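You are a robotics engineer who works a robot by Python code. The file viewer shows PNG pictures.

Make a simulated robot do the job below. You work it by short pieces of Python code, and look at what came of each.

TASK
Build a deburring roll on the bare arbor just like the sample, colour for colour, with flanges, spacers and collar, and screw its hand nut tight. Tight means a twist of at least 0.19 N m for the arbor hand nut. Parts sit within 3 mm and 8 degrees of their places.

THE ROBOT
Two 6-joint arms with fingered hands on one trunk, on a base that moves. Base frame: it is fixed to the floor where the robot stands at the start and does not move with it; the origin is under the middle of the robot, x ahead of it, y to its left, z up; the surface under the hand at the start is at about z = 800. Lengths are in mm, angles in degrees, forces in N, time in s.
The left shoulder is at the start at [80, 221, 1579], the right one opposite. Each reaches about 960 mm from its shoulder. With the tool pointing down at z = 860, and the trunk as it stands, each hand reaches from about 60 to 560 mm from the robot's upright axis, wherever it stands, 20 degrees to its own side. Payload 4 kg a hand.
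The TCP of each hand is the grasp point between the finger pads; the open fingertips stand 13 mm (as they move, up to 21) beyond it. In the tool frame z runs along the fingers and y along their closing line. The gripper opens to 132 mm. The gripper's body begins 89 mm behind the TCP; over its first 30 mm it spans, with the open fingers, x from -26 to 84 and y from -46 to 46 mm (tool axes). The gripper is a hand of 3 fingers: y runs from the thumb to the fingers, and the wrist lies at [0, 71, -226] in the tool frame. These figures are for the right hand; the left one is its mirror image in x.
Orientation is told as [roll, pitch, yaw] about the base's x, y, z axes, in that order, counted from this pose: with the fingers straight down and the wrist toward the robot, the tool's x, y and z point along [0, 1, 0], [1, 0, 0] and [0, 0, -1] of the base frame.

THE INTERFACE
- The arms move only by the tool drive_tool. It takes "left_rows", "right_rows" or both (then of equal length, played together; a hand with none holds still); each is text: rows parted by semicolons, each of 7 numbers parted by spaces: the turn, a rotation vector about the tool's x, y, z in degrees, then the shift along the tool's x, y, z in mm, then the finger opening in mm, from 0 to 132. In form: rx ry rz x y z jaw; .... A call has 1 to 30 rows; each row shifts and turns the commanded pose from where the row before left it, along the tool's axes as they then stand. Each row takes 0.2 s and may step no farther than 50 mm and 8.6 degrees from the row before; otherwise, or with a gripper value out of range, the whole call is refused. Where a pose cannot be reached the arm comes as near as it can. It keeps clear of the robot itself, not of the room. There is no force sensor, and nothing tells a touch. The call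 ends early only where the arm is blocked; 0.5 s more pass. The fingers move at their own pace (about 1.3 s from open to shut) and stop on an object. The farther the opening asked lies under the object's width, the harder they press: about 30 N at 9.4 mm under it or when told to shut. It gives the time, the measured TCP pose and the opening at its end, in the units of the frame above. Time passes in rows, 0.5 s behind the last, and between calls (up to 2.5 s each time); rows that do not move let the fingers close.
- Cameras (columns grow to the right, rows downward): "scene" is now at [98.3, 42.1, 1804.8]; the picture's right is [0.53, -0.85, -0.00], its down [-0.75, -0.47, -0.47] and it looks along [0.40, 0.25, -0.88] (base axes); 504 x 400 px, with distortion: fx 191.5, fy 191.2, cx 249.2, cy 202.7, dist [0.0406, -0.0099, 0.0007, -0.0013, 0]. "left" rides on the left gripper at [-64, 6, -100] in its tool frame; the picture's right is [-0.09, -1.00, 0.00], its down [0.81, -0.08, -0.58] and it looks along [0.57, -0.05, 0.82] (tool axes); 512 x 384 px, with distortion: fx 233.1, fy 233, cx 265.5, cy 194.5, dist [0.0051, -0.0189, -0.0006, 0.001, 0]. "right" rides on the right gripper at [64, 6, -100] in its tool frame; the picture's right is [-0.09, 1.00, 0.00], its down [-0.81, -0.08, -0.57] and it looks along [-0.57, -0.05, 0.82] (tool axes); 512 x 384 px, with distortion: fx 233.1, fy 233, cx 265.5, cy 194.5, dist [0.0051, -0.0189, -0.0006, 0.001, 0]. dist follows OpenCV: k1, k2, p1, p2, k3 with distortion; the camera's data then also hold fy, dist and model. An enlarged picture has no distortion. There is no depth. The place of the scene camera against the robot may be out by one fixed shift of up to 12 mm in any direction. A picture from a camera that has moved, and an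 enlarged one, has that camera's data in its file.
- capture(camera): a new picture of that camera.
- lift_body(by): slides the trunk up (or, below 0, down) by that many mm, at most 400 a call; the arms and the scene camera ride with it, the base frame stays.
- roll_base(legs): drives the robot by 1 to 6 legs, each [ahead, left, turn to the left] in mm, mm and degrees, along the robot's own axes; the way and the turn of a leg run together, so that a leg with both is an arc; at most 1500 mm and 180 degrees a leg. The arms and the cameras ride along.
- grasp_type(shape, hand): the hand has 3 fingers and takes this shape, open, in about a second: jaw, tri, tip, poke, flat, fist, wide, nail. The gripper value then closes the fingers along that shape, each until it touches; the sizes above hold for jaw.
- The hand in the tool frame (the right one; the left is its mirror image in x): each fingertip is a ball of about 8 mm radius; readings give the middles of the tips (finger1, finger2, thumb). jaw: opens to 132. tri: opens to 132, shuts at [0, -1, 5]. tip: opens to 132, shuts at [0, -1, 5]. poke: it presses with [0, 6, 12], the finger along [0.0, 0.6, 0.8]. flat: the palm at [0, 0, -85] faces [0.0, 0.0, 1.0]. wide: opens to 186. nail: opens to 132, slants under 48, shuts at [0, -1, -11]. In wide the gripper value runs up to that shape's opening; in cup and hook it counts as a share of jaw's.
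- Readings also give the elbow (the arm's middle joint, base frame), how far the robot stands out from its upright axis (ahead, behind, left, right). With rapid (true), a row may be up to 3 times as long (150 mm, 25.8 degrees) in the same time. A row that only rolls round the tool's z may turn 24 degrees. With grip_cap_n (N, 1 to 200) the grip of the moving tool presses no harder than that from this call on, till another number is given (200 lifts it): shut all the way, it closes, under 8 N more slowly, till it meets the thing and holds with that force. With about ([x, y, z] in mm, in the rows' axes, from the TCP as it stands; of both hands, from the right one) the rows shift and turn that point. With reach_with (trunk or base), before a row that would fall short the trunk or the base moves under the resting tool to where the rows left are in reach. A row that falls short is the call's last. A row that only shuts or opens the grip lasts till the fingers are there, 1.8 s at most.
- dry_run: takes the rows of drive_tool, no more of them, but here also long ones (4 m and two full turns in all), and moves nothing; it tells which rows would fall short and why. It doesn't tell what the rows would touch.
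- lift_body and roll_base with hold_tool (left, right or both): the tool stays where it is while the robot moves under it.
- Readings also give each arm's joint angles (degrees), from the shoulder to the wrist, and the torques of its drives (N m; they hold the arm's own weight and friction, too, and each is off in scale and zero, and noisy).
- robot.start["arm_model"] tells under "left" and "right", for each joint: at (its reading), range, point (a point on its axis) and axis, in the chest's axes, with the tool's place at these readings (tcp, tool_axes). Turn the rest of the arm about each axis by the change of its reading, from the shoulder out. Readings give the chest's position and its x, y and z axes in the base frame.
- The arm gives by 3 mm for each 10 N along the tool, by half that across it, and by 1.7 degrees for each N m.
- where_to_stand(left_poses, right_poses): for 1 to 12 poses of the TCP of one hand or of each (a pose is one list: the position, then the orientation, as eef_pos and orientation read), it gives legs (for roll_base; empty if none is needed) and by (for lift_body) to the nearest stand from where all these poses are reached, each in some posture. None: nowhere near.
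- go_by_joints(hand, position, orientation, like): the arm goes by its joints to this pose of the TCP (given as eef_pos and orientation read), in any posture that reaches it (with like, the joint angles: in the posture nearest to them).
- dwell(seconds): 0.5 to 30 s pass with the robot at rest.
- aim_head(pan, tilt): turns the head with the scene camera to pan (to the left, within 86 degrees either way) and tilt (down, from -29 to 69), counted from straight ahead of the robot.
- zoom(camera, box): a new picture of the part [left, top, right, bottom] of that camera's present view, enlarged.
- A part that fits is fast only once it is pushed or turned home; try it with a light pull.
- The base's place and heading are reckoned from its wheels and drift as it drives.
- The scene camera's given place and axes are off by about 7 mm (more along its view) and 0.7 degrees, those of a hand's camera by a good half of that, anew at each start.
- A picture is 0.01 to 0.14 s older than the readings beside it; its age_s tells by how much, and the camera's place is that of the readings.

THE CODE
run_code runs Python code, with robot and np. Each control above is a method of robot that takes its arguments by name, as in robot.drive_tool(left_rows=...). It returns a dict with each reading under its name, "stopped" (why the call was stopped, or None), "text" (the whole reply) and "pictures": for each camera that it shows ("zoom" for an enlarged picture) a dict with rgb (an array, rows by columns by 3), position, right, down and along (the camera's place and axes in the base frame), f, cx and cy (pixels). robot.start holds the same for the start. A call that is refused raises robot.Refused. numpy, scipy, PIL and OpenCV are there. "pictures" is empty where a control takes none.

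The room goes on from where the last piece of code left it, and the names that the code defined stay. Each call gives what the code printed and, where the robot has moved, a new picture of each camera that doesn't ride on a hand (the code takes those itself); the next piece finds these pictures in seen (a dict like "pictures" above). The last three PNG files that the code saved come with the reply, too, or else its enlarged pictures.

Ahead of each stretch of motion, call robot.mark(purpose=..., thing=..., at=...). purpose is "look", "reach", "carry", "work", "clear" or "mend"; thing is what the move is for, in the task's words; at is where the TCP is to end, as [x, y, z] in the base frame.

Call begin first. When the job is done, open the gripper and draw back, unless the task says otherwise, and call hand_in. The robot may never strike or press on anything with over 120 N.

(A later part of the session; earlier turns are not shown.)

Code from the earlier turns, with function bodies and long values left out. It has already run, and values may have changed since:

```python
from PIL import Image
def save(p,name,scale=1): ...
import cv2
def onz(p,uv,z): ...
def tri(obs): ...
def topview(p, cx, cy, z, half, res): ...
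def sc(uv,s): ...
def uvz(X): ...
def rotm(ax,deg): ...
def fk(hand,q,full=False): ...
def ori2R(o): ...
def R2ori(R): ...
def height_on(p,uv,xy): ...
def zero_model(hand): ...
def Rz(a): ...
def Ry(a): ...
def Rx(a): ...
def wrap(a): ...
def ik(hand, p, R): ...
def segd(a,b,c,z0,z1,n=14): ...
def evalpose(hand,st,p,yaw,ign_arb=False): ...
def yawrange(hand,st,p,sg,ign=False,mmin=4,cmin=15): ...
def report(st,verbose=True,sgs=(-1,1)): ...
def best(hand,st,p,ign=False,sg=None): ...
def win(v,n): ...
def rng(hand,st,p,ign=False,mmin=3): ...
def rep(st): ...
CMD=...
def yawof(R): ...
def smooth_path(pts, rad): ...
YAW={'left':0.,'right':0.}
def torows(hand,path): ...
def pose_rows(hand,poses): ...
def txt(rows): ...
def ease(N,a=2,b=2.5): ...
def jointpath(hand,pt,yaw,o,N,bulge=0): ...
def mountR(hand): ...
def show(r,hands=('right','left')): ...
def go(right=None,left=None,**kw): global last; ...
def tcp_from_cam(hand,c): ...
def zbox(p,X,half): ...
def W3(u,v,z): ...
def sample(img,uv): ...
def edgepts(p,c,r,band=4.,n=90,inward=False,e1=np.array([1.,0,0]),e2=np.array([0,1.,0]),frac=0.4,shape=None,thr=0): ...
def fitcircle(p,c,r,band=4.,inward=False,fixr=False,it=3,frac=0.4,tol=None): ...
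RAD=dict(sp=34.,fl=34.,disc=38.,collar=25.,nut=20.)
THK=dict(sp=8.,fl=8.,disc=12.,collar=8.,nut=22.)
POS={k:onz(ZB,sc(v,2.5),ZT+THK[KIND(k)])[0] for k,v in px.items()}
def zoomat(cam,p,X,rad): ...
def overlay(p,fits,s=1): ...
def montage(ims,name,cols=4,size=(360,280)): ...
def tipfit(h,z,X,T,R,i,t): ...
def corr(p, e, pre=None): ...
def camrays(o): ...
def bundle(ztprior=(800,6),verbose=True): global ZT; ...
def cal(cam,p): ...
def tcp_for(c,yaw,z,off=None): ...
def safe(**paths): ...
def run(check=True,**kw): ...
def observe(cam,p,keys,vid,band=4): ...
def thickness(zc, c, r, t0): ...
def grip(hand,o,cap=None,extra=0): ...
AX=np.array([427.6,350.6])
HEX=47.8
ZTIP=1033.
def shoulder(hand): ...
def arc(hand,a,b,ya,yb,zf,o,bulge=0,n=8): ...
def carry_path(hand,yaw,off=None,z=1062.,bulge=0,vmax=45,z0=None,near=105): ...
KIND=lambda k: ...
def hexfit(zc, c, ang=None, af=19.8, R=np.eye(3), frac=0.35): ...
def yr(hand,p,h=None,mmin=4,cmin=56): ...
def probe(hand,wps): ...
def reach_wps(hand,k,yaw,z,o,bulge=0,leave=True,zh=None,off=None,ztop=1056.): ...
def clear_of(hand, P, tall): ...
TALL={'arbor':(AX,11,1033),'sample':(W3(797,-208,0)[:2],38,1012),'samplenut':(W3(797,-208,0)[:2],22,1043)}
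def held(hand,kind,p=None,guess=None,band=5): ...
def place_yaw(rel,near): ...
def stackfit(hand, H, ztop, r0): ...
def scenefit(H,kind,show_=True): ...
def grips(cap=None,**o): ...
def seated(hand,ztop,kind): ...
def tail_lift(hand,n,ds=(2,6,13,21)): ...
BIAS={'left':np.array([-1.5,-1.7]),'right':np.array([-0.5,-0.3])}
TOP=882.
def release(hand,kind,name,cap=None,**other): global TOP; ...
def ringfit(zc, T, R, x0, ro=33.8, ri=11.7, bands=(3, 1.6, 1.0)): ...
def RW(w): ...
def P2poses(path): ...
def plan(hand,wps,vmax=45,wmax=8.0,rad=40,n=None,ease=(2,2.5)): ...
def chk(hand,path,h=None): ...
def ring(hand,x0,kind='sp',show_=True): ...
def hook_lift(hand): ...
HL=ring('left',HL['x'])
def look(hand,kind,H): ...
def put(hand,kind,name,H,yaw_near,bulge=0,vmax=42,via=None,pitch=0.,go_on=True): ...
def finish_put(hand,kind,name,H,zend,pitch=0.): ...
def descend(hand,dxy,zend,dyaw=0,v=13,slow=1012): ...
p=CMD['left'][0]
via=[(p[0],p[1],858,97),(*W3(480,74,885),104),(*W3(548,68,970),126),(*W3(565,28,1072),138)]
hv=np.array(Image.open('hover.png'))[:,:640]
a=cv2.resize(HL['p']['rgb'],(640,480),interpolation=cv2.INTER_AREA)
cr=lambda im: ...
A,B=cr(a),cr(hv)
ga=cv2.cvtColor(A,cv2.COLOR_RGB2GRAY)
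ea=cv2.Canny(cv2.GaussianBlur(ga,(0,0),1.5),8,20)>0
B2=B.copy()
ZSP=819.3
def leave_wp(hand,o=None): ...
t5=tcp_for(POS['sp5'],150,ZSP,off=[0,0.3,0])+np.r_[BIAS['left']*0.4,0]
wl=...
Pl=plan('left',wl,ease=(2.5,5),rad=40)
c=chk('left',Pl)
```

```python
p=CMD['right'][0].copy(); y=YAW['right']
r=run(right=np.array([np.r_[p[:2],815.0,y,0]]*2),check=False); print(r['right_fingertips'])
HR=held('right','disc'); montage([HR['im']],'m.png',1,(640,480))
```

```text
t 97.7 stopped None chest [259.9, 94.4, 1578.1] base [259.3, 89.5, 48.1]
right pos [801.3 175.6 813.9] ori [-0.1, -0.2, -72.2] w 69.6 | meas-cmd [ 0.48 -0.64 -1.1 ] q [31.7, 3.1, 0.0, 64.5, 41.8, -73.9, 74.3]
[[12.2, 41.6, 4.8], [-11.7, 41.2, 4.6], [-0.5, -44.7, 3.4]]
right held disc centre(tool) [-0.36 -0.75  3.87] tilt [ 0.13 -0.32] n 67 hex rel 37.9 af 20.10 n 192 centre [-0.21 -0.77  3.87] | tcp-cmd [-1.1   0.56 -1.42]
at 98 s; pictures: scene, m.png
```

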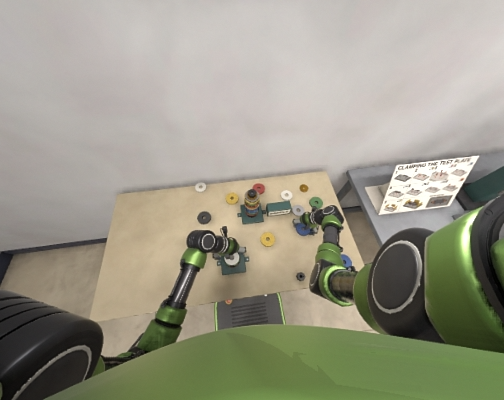

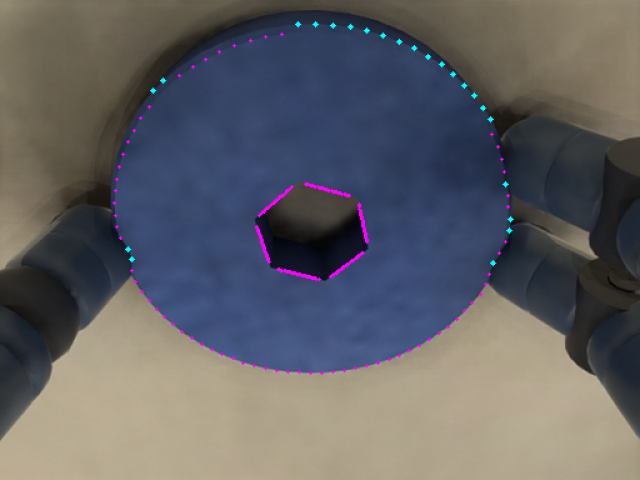

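```python
_held=held
def held(hand,kind,p=None,guess=None,band=5):
    H=_held(hand,kind,p,guess,band)
    if kind=='disc':
        g=hexfit(H['zc'],H['T']+H['R']@H['c']); o=H['R'].T@(H['zc']['position']-H['T'])
        if g['n']>150 and abs(g['af']-19.8)<0.7: H['ch']=o+(H['ch']-o)*19.8/g['af']; H['c']=H['ch'].copy(); H['ok']=True; print('   hole centre',H['ch'])
        else: H['ok']=False
    return H
def put(hand,kind,name,H,yaw_near,bulge=0,vmax=42,via=None,pitch=0.,other=None,dry=False):
    c=H.get('ch',H['c']); y=place_yaw(H['rel'],yaw_near) if kind=='disc' else yaw_near
    R=ori2R([0,pitch,y]); cc=np.array(c)
    zh=max(ZTIP+13+c[2]+THK[kind],1060); zend=max(962.,TOP+THK[kind]+c[2]+4)
    t=np.r_[AX+BIAS[hand]-(R@cc)[:2],zh]; p=CMD[hand][0]; o=CMD[hand][2]; y0=YAW[hand]
    if via is None:
        L=np.linalg.norm(t[:2]-p[:2]); z0=max(868,p[2]+30)
        zf=lambda s,q: z0+(zh-z0)*np.sin(np.clip(s/max(1-105/L,0.3),0,1)*np.pi/2)
        wps=[(p[0],p[1],z0,y0,o)]+arc(hand,p,t,y0,y,zf,o,bulge)
    else: wps=[(*w[:4],o) for w in via]+[(*t,y,o)]
    P=plan(hand,[(*w,pitch) for w in wps],vmax=vmax,rad=40,ease=(4,3.5)); cl=clear_of(hand,P,TALL)
    gap=min(np.hypot(max(np.linalg.norm(w[:2]-AX)-RAD[kind]-8,0),max(w[2]-c[2]-THK[kind]-ZTIP,0)) for w in P); print('yaw',round(y,1),cl,'part gap',round(gap,1),chk(hand,P)[:,-2:].min(0))
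    assert min(cl.values())>=10 and gap>9
    paths={hand:P}
    if other is not None: paths['left' if hand=='right' else 'right']=other
    assert safe(**paths)
    if dry: return P
    robot.mark(purpose='carry',thing=name,at=[*t[:2],zend])
    r=run(check=False,**paths); global HH; HH=finish_put(hand,kind,name,H,zend,pitch); return HH
HR=held('right','disc')
put('right','disc','blue disc',HR,-50,other=Pl,bulge=-15); release('right','disc','blue disc')
HL=ring('left',[1.5,0.5,12.5,0,0]); montage([HL['im']],'m.png',1,(640,480))
```

```text
right held disc centre(tool) [-0.36 -0.75  3.88] tilt [ 0.13 -0.3 ] n 68 hex rel 37.9 af 20.10 n 192 centre [-0.22 -0.77  3.88] | tcp-cmd [-1.1   0.56 -1.42]
   hole centre [ 0.71 -0.68  2.4 ]
yaw -50.1 {'arbor': 21, 'sample': 65, 'samplenut': 70, 'sign0': 80, 'sign1': 68, 'sign2': 53, 'sign3': 41} part gap 13.0 [135.58  25.08]
right rows 17 min margin 25.1 nan 0
left rows 16 min margin 11.6 nan 0
t 101.8 stopped None chest [258.8, 94.5, 1578.3] base [259.3, 89.5, 48.1]
right pos [ 427.1  349.7 1060.1] ori [-0.3, 0.1, -50.1] w 68.7 | meas-cmd [ 0.11  0.37 -0.3 ] q [-42.4, -12.7, 0.0, 122.8, 24.7, -78.3, 142.8]
left pos [191.4 463.2 819.6] ori [0.0, 0.0, 149.8] w 78.3 | meas-cmd [-0.73  1.61  0.3 ] q [46.5, -21.3, 0.0, 88.1, 31.8, -92.1, 49.0]
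right held disc centre(tool) [ 1.38 -0.73  2.6 ] tilt [-0.48 -0.11] n 54 hex rel 38.0 af 19.95 n 187 centre [ 0.79 -0.75  2.6 ] | tcp-cmd [-0.27 -0.3  -0.39]
   hole centre [ 1.26 -0.7   1.85]
correction [-0.41 -0.37] -0.1
right rows 11 min margin 25.7 nan 0
t 104.3 stopped None chest [258.9, 94.5, 1578.3] base [259.3, 89.5, 48.1]
right pos [426.4 349.1 962.1] ori [-0.3, 0.2, -50.2] w 68.8 | meas-cmd [-0.19  0.15  0.1 ] q [-42.4, -14.3, 0.0, 107.6, 27.5, -63.0, 135.0]
t 105.5 stopped None chest [258.8, 94.3, 1578.3] base [259.3, 89.5, 48.1]
right pos [427.  348.2 961.5] ori [-0.3, 0.2, -50.2] w 90.8 | meas-cmd [ 0.41 -0.75 -0.5 ] q [-42.4, -14.3, 0.0, 107.7, 27.5, -63.0, 135.0]
top of stack seen at [427.48 350.93 901.53] expected 902.0 n 63
left ring centre [-0.25 -0.1  12.8 ] tilt [-0.22  0.13] ri 11.3 n 119 15 | tcp-cmd [-1.33  0.3   1.48]
at 106 s; pictures: scene, hover.png, seat.png, m.png
```

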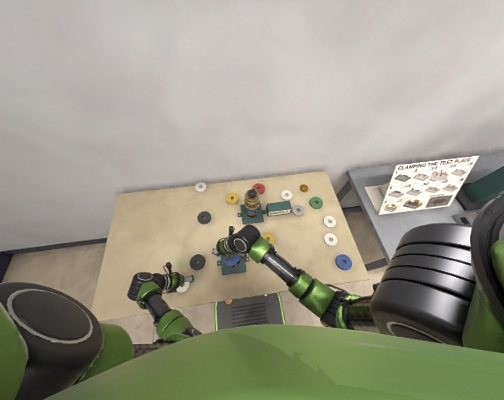

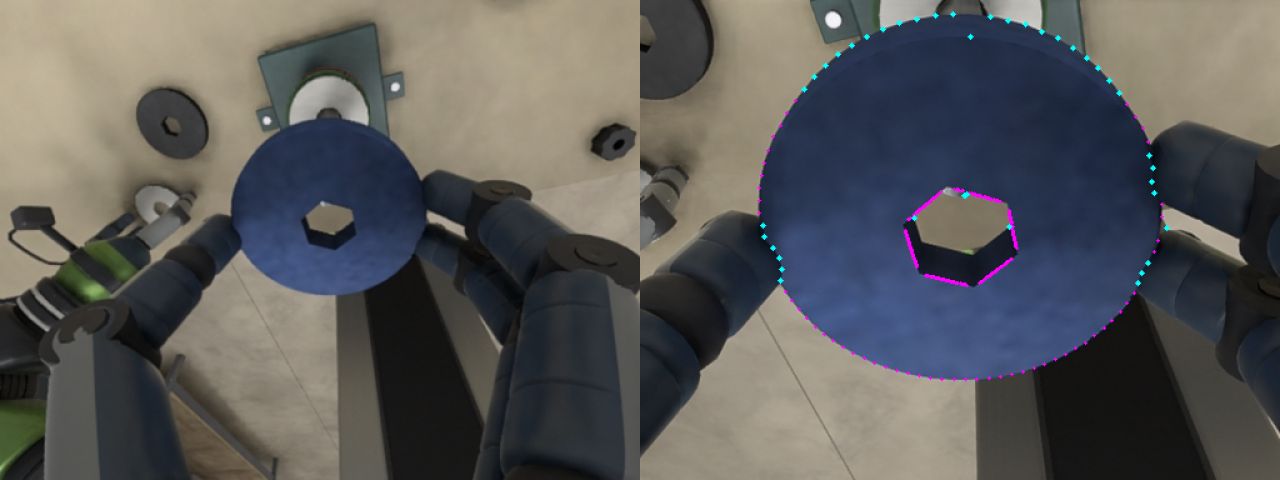

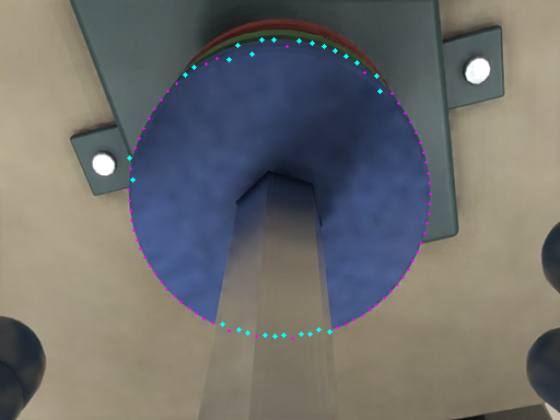

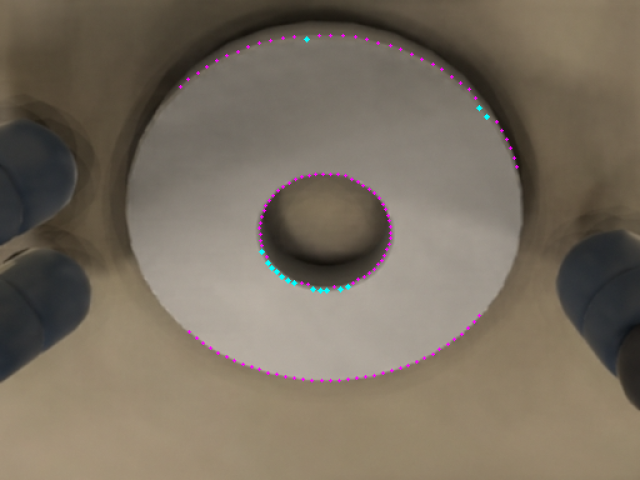

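```python
robot.mark(purpose='reach',thing='spacer',at=CMD['left'][0].tolist())
r=grip('left',0,12,extra=1); HL=ring('left',[0.5,0,13.5,0,0]); im0=HL['im']
wr,tr=reach_wps('right','blueB',-128,815.0,94,ztop=1064,bulge=15); Pr=plan('right',wr,ease=(2.5,4.5)); print(clear_of('right',Pr,TALL),chk('right',Pr)[:,-2:].min(0))
montage([im0],'m.png',1,(640,480))
```

```text
t 107.4 stopped None chest [258.3, 94.5, 1577.3] base [259.3, 89.5, 48.1]
left pos [193.1 461.2 821.4] ori [0.0, 0.0, 149.8] w 46.8 | meas-cmd [ 0.97 -0.39  2.1 ] q [46.4, -21.4, 0.0, 88.4, 31.8, -92.2, 49.2]
[[-12.5, 33.7, 5.2], [11.5, 32.8, 4.8], [-0.4, -29.6, 4.5]]
left ring centre [-0.02  0.89 14.31] tilt [-0.09 -0.08] ri 11.3 n 119 15 | tcp-cmd [-1.37  0.86  1.89]
{'arbor': 13, 'sample': 55, 'samplenut': 61, 'sign0': 156, 'sign1': 149, 'sign2': 142, 'sign3': 137} [114.4   22.72]
at 107 s; pictures: scene, m.png
```

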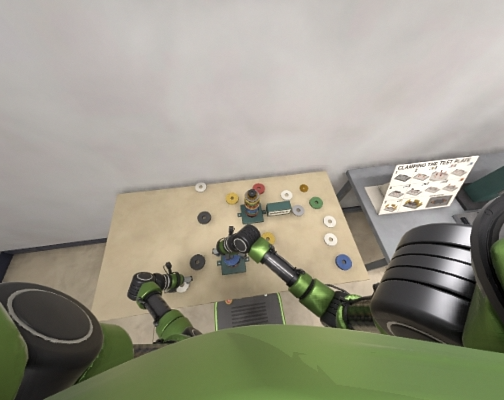

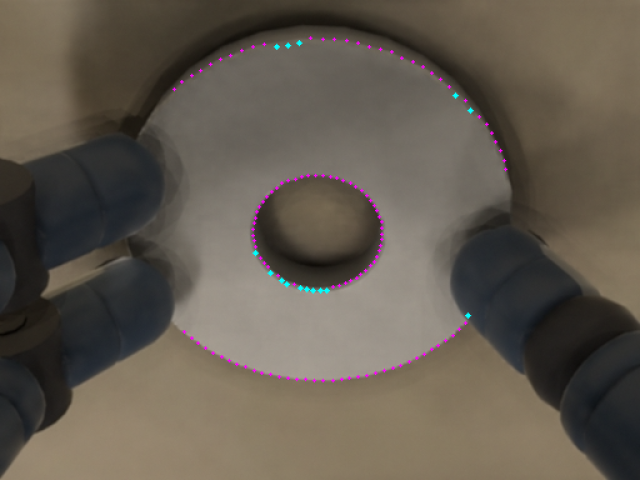

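```python
def small_lift(hand,ds=(2,5,9,13,15)):
    p=CMD[hand][0]; return np.array([np.r_[p[:2],p[2]+d,YAW[hand],0,0] for d in ds])
robot.mark(purpose='reach',thing='blue disc',at=tr.tolist())
r=run(right=Pr,left=small_lift('left')); print(r['left_fingertips'])
HL2=ring('left',HL['x']); HR=held('right','disc'); montage([HL2['im'],HR['im']],'m.png',2,(640,480))
```

```text
right rows 23 min margin 22.7 nan 0
left rows 5 min margin 21.1 nan 0
t 113.0 stopped None chest [259.4, 93.0, 1578.7] base [259.3, 89.5, 48.1]
right pos [786.1 -72.3 815.1] ori [0.1, 0.0, -128.0] w 92.6 | meas-cmd [-0.06 -0.93  0.1 ] q [75.0, -6.9, 0.0, 75.5, 43.4, -66.5, 83.9]
left pos [192.3 461.4 833.9] ori [0.0, 0.0, 149.8] w 46.8 | meas-cmd [ 0.17 -0.19 -0.4 ] q [46.5, -22.5, 0.0, 91.6, 31.9, -94.0, 50.2]
[[-12.5, 33.7, 5.2], [12.0, 34.0, 4.8], [-0.4, -29.6, 4.5]]
left ring centre [ 0.61  1.5  14.52] tilt [-0.99 -0.46] ri 11.69 n 107 27 | tcp-cmd [-0.77 -0.57  0.97]
right held disc centre(tool) [-0.73  0.9   3.63] tilt [-0.07  0.11] n 72 hex rel 37.6 af 19.82 n 192 centre [-1.38  0.83  3.63] | tcp-cmd [-1.08 -1.04  0.94]
   hole centre [-1.33  0.84  3.54]
at 113 s; pictures: scene, m.png
```

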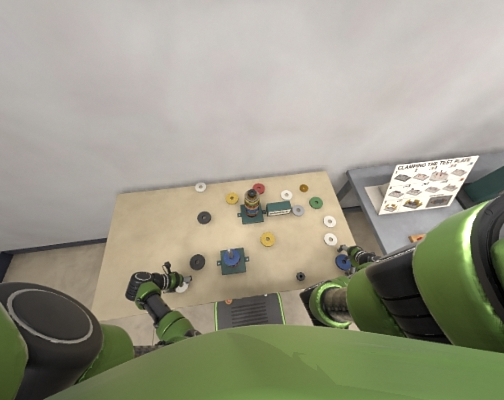

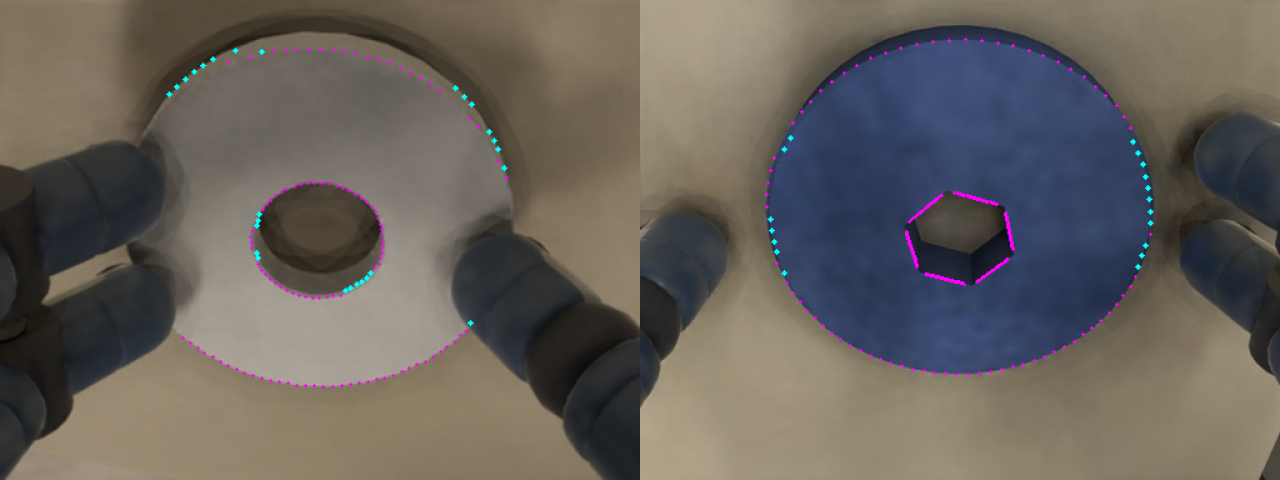

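```python
p=CMD['left'][0]
via=[(*(p+0.25*(W3(500,165,0)-[p[0],p[1],0]))[:2],855,150),(*W3(505,163,878),150),(*W3(568,125,965),148),(*W3(582,35,1072),142)]
put('left','sp','spacer',HL2,136,vmax=38,via=via); release('left','sp','spacer')
robot.mark(purpose='reach',thing='blue disc',at=CMD['right'][0].tolist())
r=grip('right',0,9,extra=1); HR=held('right','disc')
for h in(1578,1500,1460,1430,1400,1370,1340):
    print(h,'R arbor',yr('right',[*AX,1066],h),'L arbor',yr('left',[*AX,1066],h),{k:yr('right',[*POS[k][:2],815],h) for k in('redB','sp3','greenB','flA','collar')},{k:yr('left',[*POS[k][:2],815],h) for k in('yellowA','sp7')})
```

```text
yaw 136 {'arbor': 22, 'sample': 210, 'samplenut': 215, 'sign0': 323, 'sign1': 339, 'sign2': 356, 'sign3': 375} part gap 13.0 [50.37 10.94]
left rows 15 min margin 10.9 nan 0
t 116.5 stopped None chest [259.6, 93.0, 1578.7] base [259.3, 89.5, 48.1]
left pos [ 428.5  350.  1068.7] ori [0.3, -0.1, 136.3] w 46.8 | meas-cmd [0.9  1.71 0.18] q [-25.0, -18.7, 0.0, 129.1, 36.4, -91.9, 120.6]
left ring centre [ 1.07  1.41 16.23] tilt [ 0.44 -0.94] ri 11.54 n 102 32 | tcp-cmd [0.38 0.11 0.51]
correction [0.25 0.4 ] 0
left rows 11 min margin 19.2 nan 0
t 119.1 stopped None chest [259.5, 93.2, 1578.7] base [259.3, 89.5, 48.1]
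left pos [427.2 348.9 962. ] ori [0.3, 0.0, 136.3] w 46.8 | meas-cmd [-0.65  0.21  0.  ] q [-25.0, -20.2, 0.0, 112.2, 37.6, -77.2, 109.4]
t 120.1 stopped None chest [259.6, 93.0, 1578.7] base [259.3, 89.5, 48.1]
left pos [427.2 348.8 962.1] ori [0.3, 0.0, 136.3] w 84.5 | meas-cmd [-0.65  0.11  0.1 ] q [-25.0, -20.2, 0.0, 112.3, 37.6, -77.2, 109.4]
top of stack seen at [427.49 350.53 909.15] expected 910.0 n 64
t 121.7 stopped None chest [259.6, 93.1, 1578.7] base [259.3, 89.5, 48.1]
right pos [786.2 -72.1 815.2] ori [0.1, -0.1, -128.0] w 68.9 | meas-cmd [ 0.04 -0.73  0.2 ] q [75.0, -7.0, 0.0, 75.5, 43.4, -66.5, 84.0]
[[11.8, 43.6, 5.0], [-12.0, 42.9, 5.1], [-0.5, -43.7, 3.7]]
right held disc centre(tool) [-0.58  0.75  3.64] tilt [-0.11 -0.18] n 70 hex rel 37.6 af 19.82 n 192 centre [-1.23  0.69  3.64] | tcp-cmd [-1.02 -0.75  1.05]
   hole centre [-1.16  0.69  3.53]
1578 R arbor [[-168, -94], [-72, 2]] L arbor [[108, 182], [202, 274]] {'redB': [], 'sp3': [], 'greenB': [], 'flA': [[-200, -152], [-142, -66]], 'collar': []} {'yellowA': [], 'sp7': []}
1500 R arbor [[-152, -96], [-70, -14]] L arbor [[126, 180], [204, 258]] {'redB': [], 'sp3': [[-200, -148], [-134, -76]], 'greenB': [[-200, -166], [-150, -74]], 'flA': [[-200, -154], [-140, 18]], 'collar': []} {'yellowA': [], 'sp7': []}
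1460 R arbor [[-140, -96], [-68, -24]] L arbor [[136, 140], [244, 246]] {'redB': [[-152, -132], [-118, -98]], 'sp3': [[-200, -148], [-132, -52]], 'greenB': [[-200, -166], [-150, -48]], 'flA': [[-200, -156], [-138, -10]], 'collar': [[-186, -158], [-144, -114]]} {'yellowA': [[162, 202], [216, 258]], 'sp7': []}
1430 R arbor [[-130, -98], [-66, -34]] L arbor [] {'redB': [[-176, -134], [-118, -74]], 'sp3': [[-200, -150], [-132, -34]], 'greenB': [[-200, -166], [-148, -28]], 'flA': [[-200, -156], [-138, -26]], 'collar': [[-200, -158], [-142, -94]]} {'yellowA': [[142, 202], [218, 276]], 'sp7': []}
1400 R arbor [[-116, -100], [-64, -50]] L arbor [] {'redB': [[-192, -134], [-116, -58]], 'sp3': [[-200, -150], [-130, -16]], 'greenB': [[-200, -168], [-148, -10]], 'flA': [[-200, -156], [-138, -36]], 'collar': [[-200, -158], [-142, -78]]} {'yellowA': [[128, 200], [218, 288]], 'sp7': []}
1370 R arbor [] L arbor [] {'redB': [[-200, -134], [-116, -44]], 'sp3': [[-200, -150], [-130, 4]], 'greenB': [[-200, -168], [-148, -38]], 'flA': [[-200, -158], [-136, -44]], 'collar': [[-200, -160], [-140, -64]]} {'yellowA': [[114, 200], [220, 288]], 'sp7': [[200, 218], [234, 254]]}
1340 R arbor [] L arbor [] {'redB': [[-200, -136], [-116, -32]], 'sp3': [[-200, -150], [-130, -24]], 'greenB': [[-200, -168], [-148, -48]], 'flA': [[-200, -158], [-136, -50]], 'collar': [[-200, -160], [-140, -52]]} {'yellowA': [[102, 200], [220, 288]], 'sp7': [[182, 218], [236, 272]]}
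at 122 s; pictures: scene, hover.png, seat.png
```

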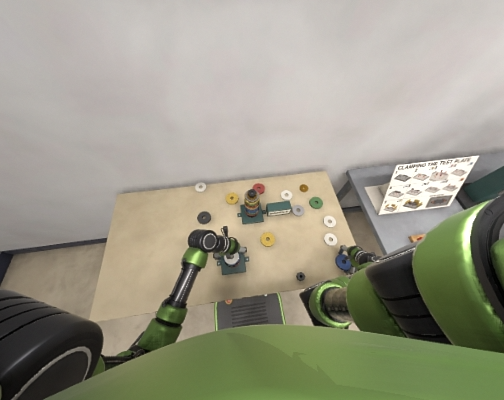

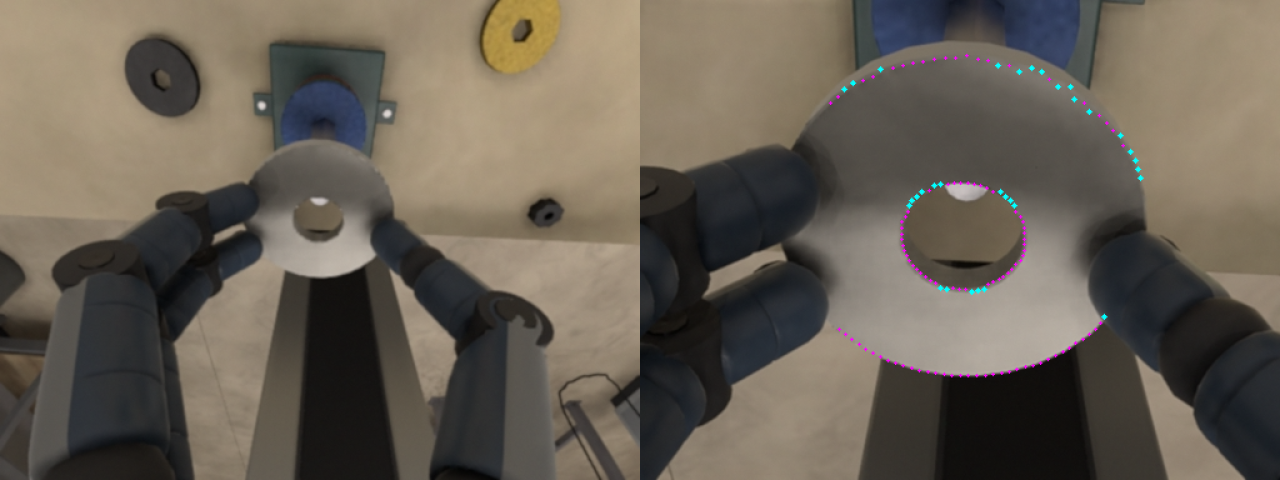

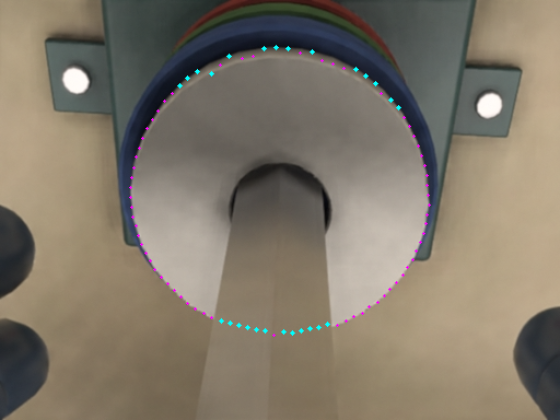

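```python
wl=[leave_wp('left'),(*W3(600,25,1070),146,84),(*W3(700,110,1040),170,84)]
Pl=plan('left',wl,ease=(2.5,3.5),rad=40); print(chk('left',Pl)[:,-2:].min(0),clear_of('left',Pl,TALL))
put('right','disc','blue disc',HR,-50,other=Pl,bulge=10); release('right','disc','blue disc')
wr,tr=reach_wps('right','sp6',-118,ZSP,78,ztop=1064,bulge=0,off=[0,0.3,0]); Pr=plan('right',wr,ease=(2.5,5)); print(clear_of('right',Pr,TALL),chk('right',Pr)[:,-2:].min(0))
S=robot.capture(camera='scene')['pictures']['scene']
zw=robot.zoom(camera='scene',box=[0,190,140,300])['pictures']['zoom']; save(zw,'w.png',2)
```

```text
[110.78  14.42] {'arbor': 12, 'sample': 171, 'samplenut': 180, 'sign0': 272, 'sign1': 290, 'sign2': 309, 'sign3': 330}
yaw -49.8 {'arbor': 26, 'sample': 66, 'samplenut': 73, 'sign0': 159, 'sign1': 152, 'sign2': 146, 'sign3': 139} part gap 13.0 [111.74  25.3 ]
right rows 22 min margin 25.3 nan 0
left rows 12 min margin 14.4 nan 0
t 127.5 stopped None chest [257.9, 95.4, 1580.5] base [259.3, 89.5, 48.1]
right pos [ 426.9  351.2 1061. ] ori [-0.2, 0.1, -50.0] w 68.6 | meas-cmd [-0.64 -0.38 -0.53] q [-42.4, -12.6, 0.0, 123.0, 24.7, -78.2, 142.7]
left pos [ 388.5  593.9 1040.2] ori [0.2, 0.2, 170.0] w 84.5 | meas-cmd [-0.22  1.45  0.2 ] q [12.5, -4.0, 0.0, 111.1, 37.6, -91.2, 115.5]
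right held disc centre(tool) [-0.29  0.36  3.61] tilt [-0.38  0.17] n 55 hex rel 37.8 af 19.93 n 184 centre [-0.92  0.32  3.61] | tcp-cmd [ 0.45 -1.07 -0.41]
   hole centre [-0.5   0.35  2.95]
correction [-0.29 -0.69] -0.1
right rows 11 min margin 26.2 nan 0
t 130.1 stopped None chest [259.4, 95.4, 1578.5] base [259.3, 89.5, 48.1]
right pos [426.7 351.5 963.2] ori [-0.2, 0.1, -50.0] w 68.2 | meas-cmd [-0.56  0.61  1.2 ] q [-42.6, -14.2, 0.0, 107.8, 27.1, -63.1, 135.2]
t 131.3 stopped None chest [260.0, 94.5, 1578.4] base [259.2, 89.5, 48.1]
right pos [425.8 350.1 964.9] ori [-0.2, 0.1, -50.0] w 92.3 | meas-cmd [-1.46 -0.79  2.9 ] q [-42.6, -14.2, 0.0, 107.8, 27.2, -63.1, 135.2]
top of stack seen at [426.58 351.6  920.43] expected 922.0 n 61
{'arbor': 13, 'sample': 50, 'samplenut': 57, 'sign0': 133, 'sign1': 124, 'sign2': 114, 'sign3': 106} [134.25  23.36]
at 131 s; pictures: scene, hover.png, seat.png, w.png
```

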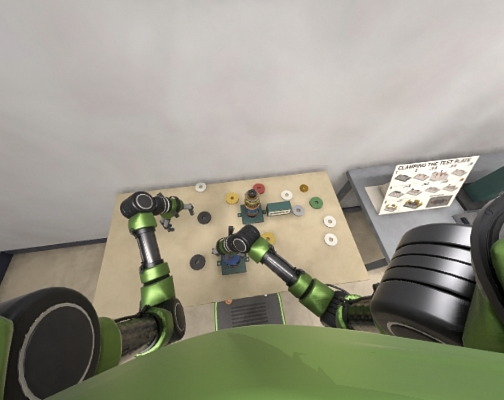

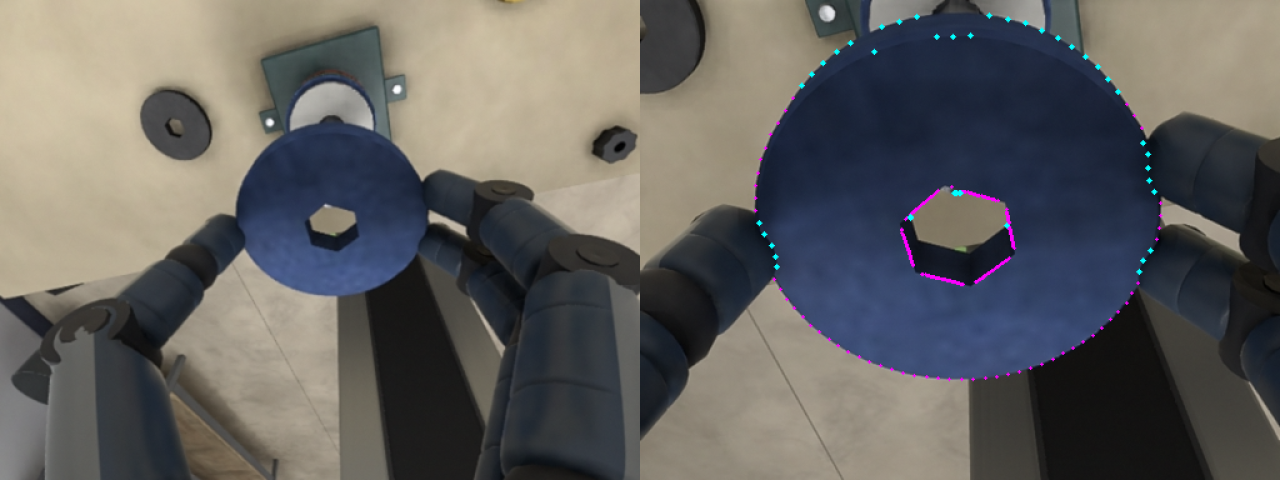

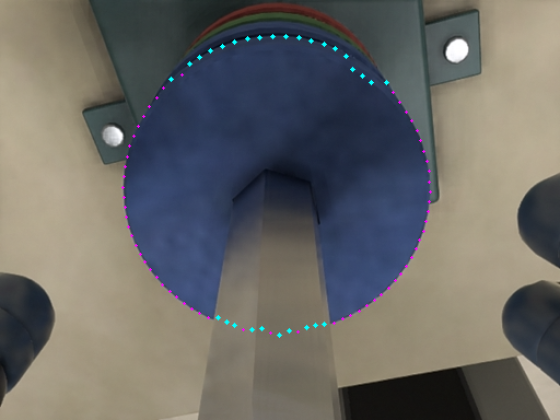

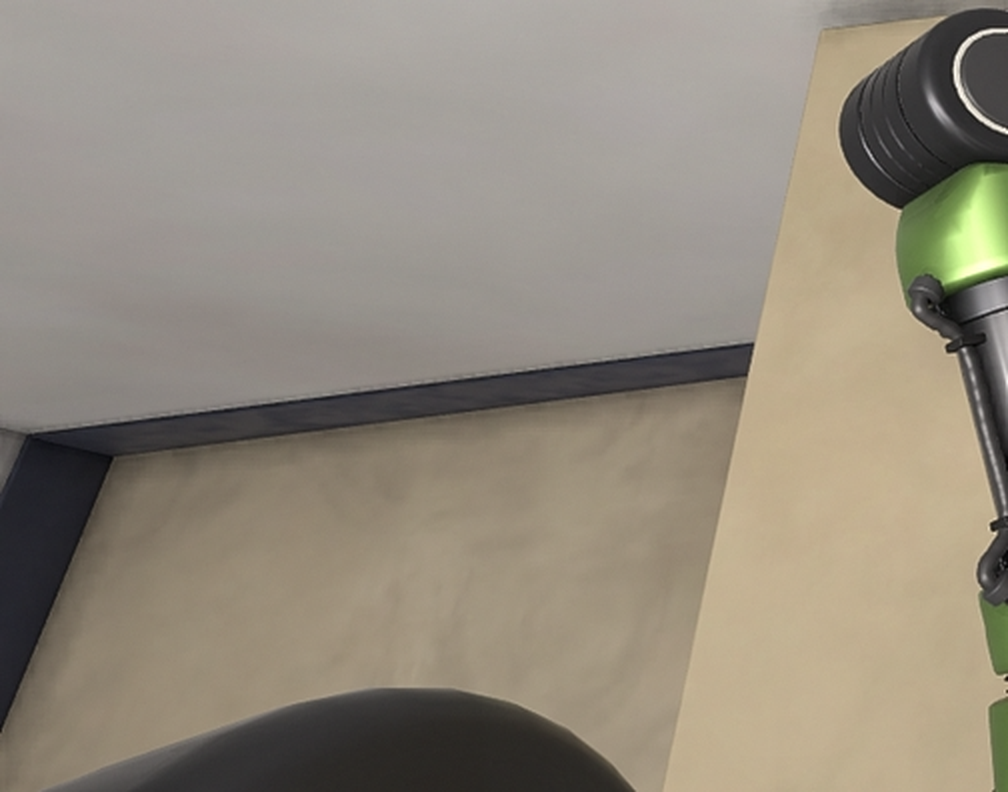

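```python
print('wall foot',uvz(onz(cal('scene',zw),sc([[112,457],[746,377]],2),0)),'table back corner',uvz(onz(cal('scene',zw),sc([[822,30]],2),800)))
robot.mark(purpose='reach',thing='spacer',at=tr.tolist())
r=run(right=Pr,grip_cap_n=12); HR=ring('right',[0,0.5,11.5,0,0])
assert np.abs(HR['c'][:2]).max()<4 and 10<HR['c'][2]<13.2
r=grip('right',0,12,extra=1); HR=ring('right',[0,0.5,12.5,0,0]); im0=HR['im']
assert 44<r['right_gripper_width']<50
robot.mark(purpose='carry',thing='spacer',at=[*AX,962])
r=run(right=small_lift('right'),check=False); print(r['right_fingertips']); HR2=ring('right',HR['x'])
montage([im0,HR2['im']],'m.png',2,(640,480))
```

```text
wall foot [[1034.25 1916.85    0.  ]
 [1039.43 1132.76    0.  ]] table back corner [[1028.82  567.43  800.  ]]
right rows 22 min margin 23.4 nan 0
t 137.1 stopped None chest [259.7, 94.7, 1577.9] base [259.3, 89.5, 48.1]
right pos [846.5  34.5 819.8] ori [-0.2, -0.1, -118.0] w 78.7 | meas-cmd [-0.28  0.08  0.5 ] q [54.2, -0.9, 0.0, 70.1, 43.4, -60.4, 92.6]
right ring centre [ 0.36  0.37 11.91] tilt [-0.09  0.12] ri 11.34 n 120 14 | tcp-cmd [-0.78  1.27 -1.21]
t 138.9 stopped None chest [259.2, 94.7, 1577.9] base [259.2, 89.5, 48.1]
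right pos [845.8  34.7 820.7] ori [-0.3, -0.1, -117.7] w 51.0 | meas-cmd [-0.98  0.28  1.4 ] q [54.2, -0.9, 0.0, 70.3, 43.3, -60.5, 92.8]
[[11.7, 35.3, 4.6], [-11.6, 29.9, 4.9], [-0.2, -35.6, 4.1]]
right ring centre [ 0.31 -2.86 13.03] tilt [-0.06  0.19] ri 11.35 n 128 6 | tcp-cmd [-0.36 -0.59  0.9 ]
Traceback (most recent call last):
  File "code68", line 7, in <module>
    assert 44<r['right_gripper_width']<50
           ^^^^^^^^^^^^^^^^^^^^^^^^^^^^^^
AssertionError
at 139 s; pictures: scene, 362_zoom.png, 365_zoom.png
```

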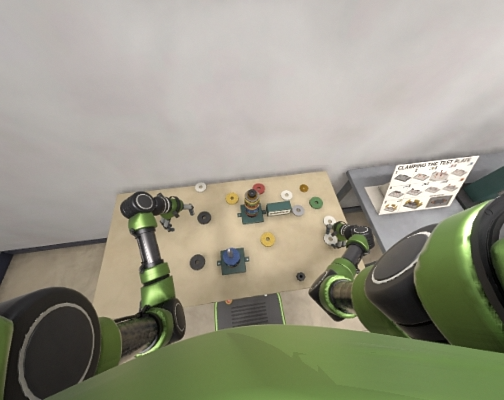

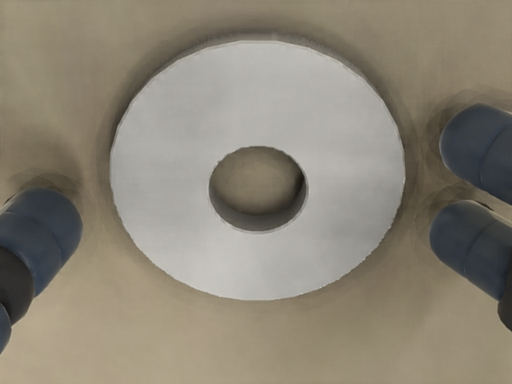

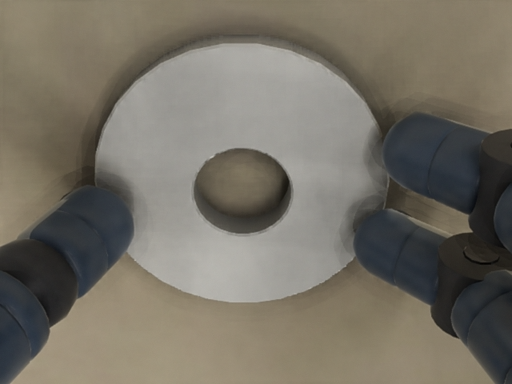

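```python
p=CMD['right'][0].copy()
r=run(right=np.array([np.r_[p[:2],820.0,YAW['right'],0]]*3),check=False); print(r['right_fingertips'])
HR=ring('right',HR['x']); montage([HR['im']],'m.png',1,(640,480))
```

```text
t 139.7 stopped None chest [259.5, 94.9, 1577.9] base [259.3, 89.5, 48.1]
right pos [846.   34.9 820.7] ori [-0.3, -0.3, -117.9] w 47.5 | meas-cmd [-0.78  0.48  0.7 ] q [54.2, -0.9, 0.0, 70.3, 43.2, -60.5, 92.9]
[[11.6, 30.8, 5.1], [-11.6, 29.9, 4.9], [-0.4, -32.7, 4.0]]
right ring centre [ 0.44 -2.29 12.97] tilt [-0.05 -0.04] ri 11.35 n 129 5 | tcp-cmd [-0.13 -0.37  0.21]
at 140 s; pictures: scene, m.png
```

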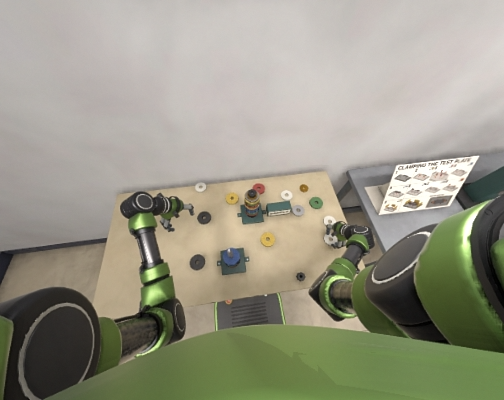

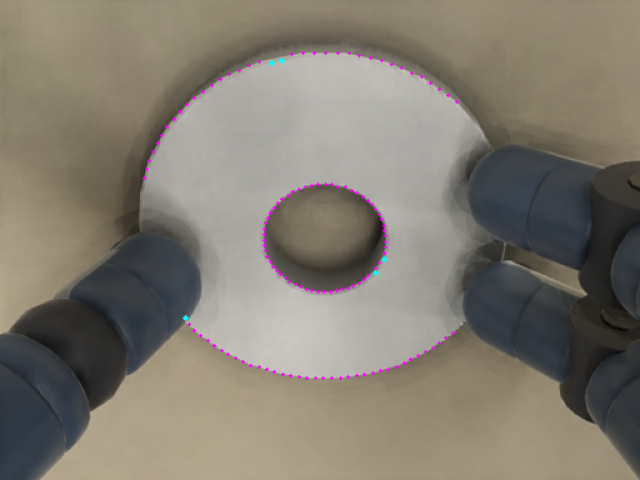

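```python
def lift_check(hand,H):
    r=run(check=False,**{hand:small_lift(hand)}); print(r[hand+'_fingertips']); H2=ring(hand,H['x'])
    montage([H['im'],H2['im']],'m.png',2,(640,480))
    assert 45<r[hand+'_gripper_width']<49 and abs(H2['c'][2]-H['c'][2])<1.3 and np.degrees(np.abs(H2['tilt'])).max()<2, 'hold changed'
    return H2
robot.mark(purpose='carry',thing='spacer',at=[*AX,962])
HR2=lift_check('right',HR)
put('right','sp','spacer',HR2,-50,vmax=38,bulge=-10); release('right','sp','spacer')
```

```text
t 141.1 stopped None chest [259.8, 94.7, 1577.9] base [259.3, 89.5, 48.1]
right pos [846.8  33.4 833.7] ori [-0.3, -0.2, -117.9] w 47.1 | meas-cmd [ 0.02 -1.02 -1.3 ] q [54.3, -1.9, 0.0, 73.9, 42.4, -62.5, 94.7]
[[11.6, 30.8, 5.1], [-12.4, 30.6, 6.5], [-0.2, -33.0, 2.6]]
right ring centre [ 0.44 -1.88 12.98] tilt [ 0.83 -0.37] ri 11.36 n 117 17 | tcp-cmd [-0.34 -1.45 -1.8 ]
yaw -50 {'arbor': 28, 'sample': 63, 'samplenut': 71, 'sign0': 135, 'sign1': 124, 'sign2': 114, 'sign3': 105} part gap 13.0 [124.84  23.99]
right rows 21 min margin 24.0 nan 0
t 146.1 stopped None chest [259.0, 95.5, 1577.7] base [259.3, 89.5, 48.1]
right pos [ 427.1  348.8 1067.1] ori [-0.5, 0.1, -49.9] w 47.0 | meas-cmd [-0.87  0.22  0.12] q [-42.2, -12.6, 0.0, 124.0, 25.0, -79.6, 143.0]
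right ring centre [ 0.2  -2.01 13.54] tilt [ 1.89 -0.3 ] ri 11.83 n 111 23 | tcp-cmd [ 1.56 -0.05  1.05]
correction [0.27 0.05] 0
right rows 11 min margin 24.7 nan 0
t 148.7 stopped None chest [258.7, 95.6, 1577.7] base [259.2, 89.5, 48.1]
right pos [427.  349.3 963.5] ori [0.0, 0.1, -49.9] w 46.9 | meas-cmd [-1.24  0.67  1.5 ] q [-42.3, -14.5, 0.0, 108.1, 27.3, -63.4, 134.7]
t 149.6 stopped None chest [259.0, 95.3, 1577.7] base [259.3, 89.5, 48.1]
right pos [428.5 347.7 962.3] ori [0.0, 0.0, -49.9] w 82.5 | meas-cmd [ 0.26 -0.93  0.3 ] q [-42.3, -14.5, 0.0, 108.0, 27.3, -63.3, 134.7]
top of stack seen at [428.54 351.48 929.57] expected 930.0 n 64
at 150 s; pictures: scene, m.png, hover.png, seat.png
```

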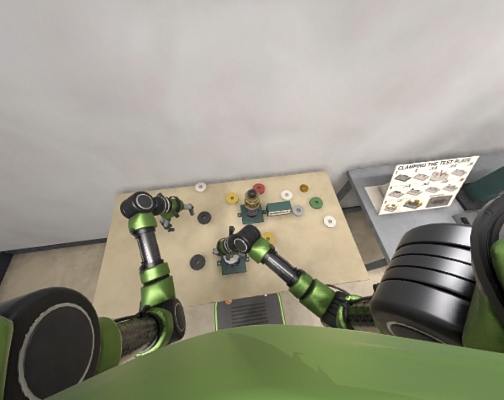

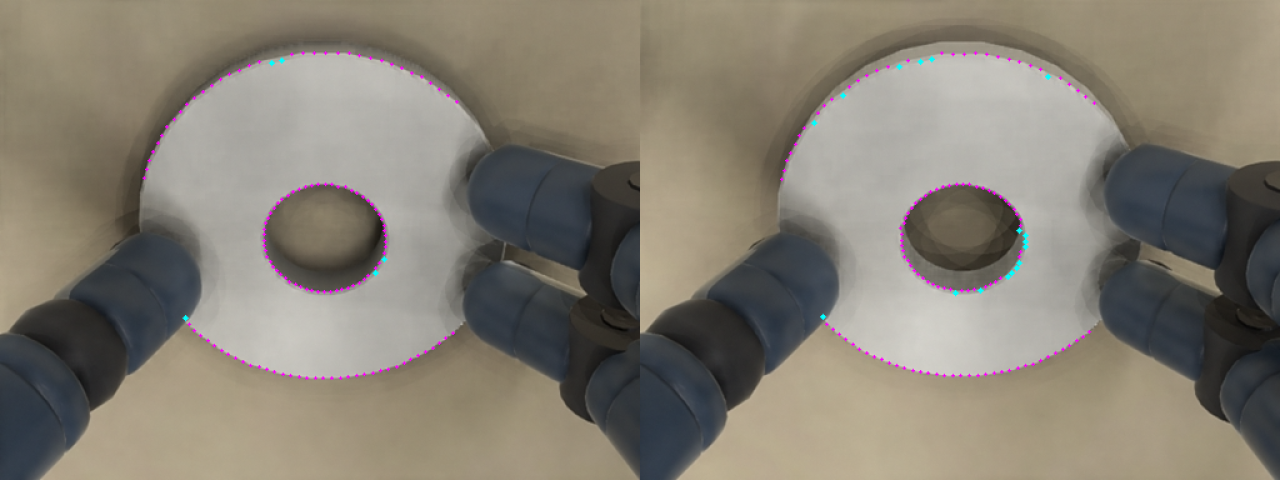

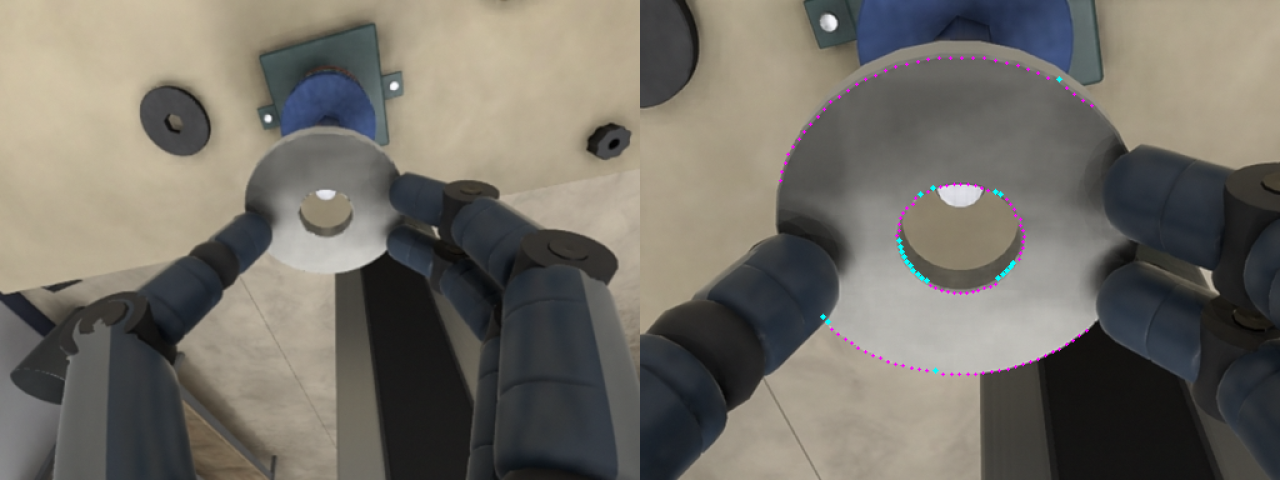

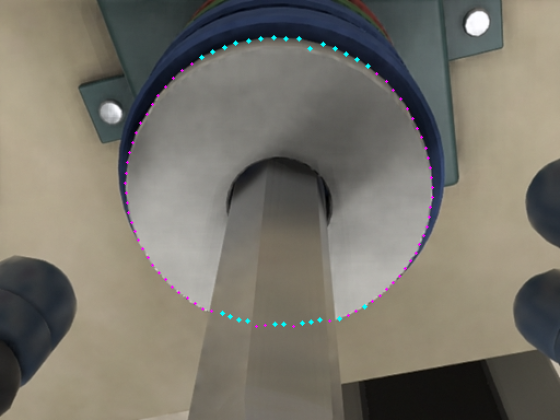

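```python
def close_on(hand,kind,cap,wmax):
    r=grip(hand,0,cap,extra=1)
    for i in range(2):
        f=r[hand+'_fingertips']
        if r[hand+'_gripper_width']<wmax and abs(f[0][1]-f[1][1])<2.6: break
        p=CMD[hand][0]; r=run(check=False,**{hand:np.array([np.r_[p[:2],p[2]+0.6,YAW[hand],0]]*2)}); print(r[hand+'_fingertips'])
    assert r[hand+'_gripper_width']<wmax, 'not closed'
    return r
def fetch(hand,k,name,yaw,z,o,bulge=0,off=None,wps=None,cap=9,**kw):
    TALL['stack']=(AX,38,TOP)
    if wps is None: wps,t=reach_wps(hand,k,yaw,z,o,ztop=1064,bulge=bulge,off=off,**kw)
    P=plan(hand,wps,ease=(2.5,5)); cl=clear_of(hand,P,TALL); print(cl,chk(hand,P)[:,-2:].min(0))
    assert min(v for k_,v in cl.items() if k_!='stack')>=10 and cl['stack']>=2
    robot.mark(purpose='reach',thing=name,at=P[-1,:3].tolist())
    return run(grip_cap_n=cap,**{hand:P})
r=fetch('right','yellowB','yellow disc',-74.5,814.6,94); HR=held('right','disc'); assert np.abs(HR['ch'][:2]).max()<4 and HR['ch'][2]<4.6
close_on('right','disc',9,71.5); HR=held('right','disc'); montage([HR['im']],'m.png',1,(640,480)); assert HR['ok']
put('right','disc','yellow disc',HR,-50); release('right','disc','yellow disc')
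```

```text
{'arbor': 13, 'sample': 58, 'samplenut': 74, 'sign0': 65, 'sign1': 68, 'sign2': 78, 'sign3': 94, 'stack': 31} [119.51  22.76]
right rows 15 min margin 22.8 nan 0
t 153.1 stopped None chest [259.4, 95.3, 1577.7] base [259.3, 89.5, 48.1]
right pos [628.2 287.7 815.7] ori [-0.1, -0.1, -74.5] w 92.6 | meas-cmd [-0.67  0.16  1.1 ] q [-2.7, -10.6, 0.0, 78.8, 42.5, -51.1, 102.9]
right held disc centre(tool) [ 0.5  -0.52  3.21] tilt [0.38 0.19] n 60 hex rel 37.8 af 19.77 n 192 centre [-0.09 -0.58  3.21] | tcp-cmd [ 0.61 -2.22  0.05]
   hole centre [-0.2  -0.59  3.38]
t 154.8 stopped None chest [259.3, 95.3, 1577.7] base [259.3, 89.5, 48.1]
right pos [628.2 287.7 815.8] ori [-0.1, -0.1, -74.5] w 69.2 | meas-cmd [-0.67  0.16  1.2 ] q [-2.7, -10.5, 0.0, 78.8, 42.5, -51.1, 103.0]
[[11.7, 43.2, 4.9], [-12.4, 43.2, 5.0], [-0.5, -42.4, 3.8]]
right held disc centre(tool) [0.46 0.5  3.09] tilt [ 0.28 -0.23] n 64 hex rel 37.8 af 19.79 n 192 centre [-0.17  0.45  3.09] | tcp-cmd [ 0.55 -2.2   0.13]
   hole centre [-0.22  0.44  3.17]
yaw -50.0 {'arbor': 23, 'sample': 66, 'samplenut': 82, 'sign0': 68, 'sign1': 71, 'sign2': 81, 'sign3': 97, 'stack': 98} part gap 13.0 [120.57  24.13]
right rows 13 min margin 24.1 nan 0
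t 157.9 stopped None chest [259.0, 95.6, 1577.7] base [259.3, 89.5, 48.1]
right pos [ 425.7  351.  1061. ] ori [-0.2, -0.1, -49.9] w 68.9 | meas-cmd [-1.28  0.22 -0.17] q [-42.5, -12.5, 0.0, 122.9, 24.6, -78.8, 142.9]
right held disc centre(tool) [ 0.6  -0.19  2.94] tilt [0.44 0.02] n 54 hex rel 37.6 af 19.83 n 186 centre [-0.03 -0.25  2.94] | tcp-cmd [-0.5   0.93  0.46]
   hole centre [ 0.05 -0.24  2.81]
correction [ 0.23 -0.7 ] 0.2
right rows 11 min margin 25.7 nan 0
t 160.5 stopped None chest [259.2, 95.9, 1577.7] base [259.3, 89.5, 48.1]
right pos [425.9 350.8 963.2] ori [-0.2, 0.0, -49.9] w 68.8 | meas-cmd [-1.31  0.72  1.2 ] q [-42.5, -14.1, 0.0, 107.7, 27.2, -63.6, 135.1]
t 161.7 stopped None chest [259.0, 95.5, 1577.7] base [259.2, 89.5, 48.1]
right pos [427.1 349.  962.7] ori [-0.3, -0.3, -49.9] w 91.7 | meas-cmd [-0.11 -1.08  0.7 ] q [-42.4, -14.1, 0.0, 107.6, 27.2, -63.6, 135.0]
top of stack seen at [426.06 352.44 940.95] expected 942.0 n 50
at 162 s; pictures: scene, m.png, hover.png, seat.png
```

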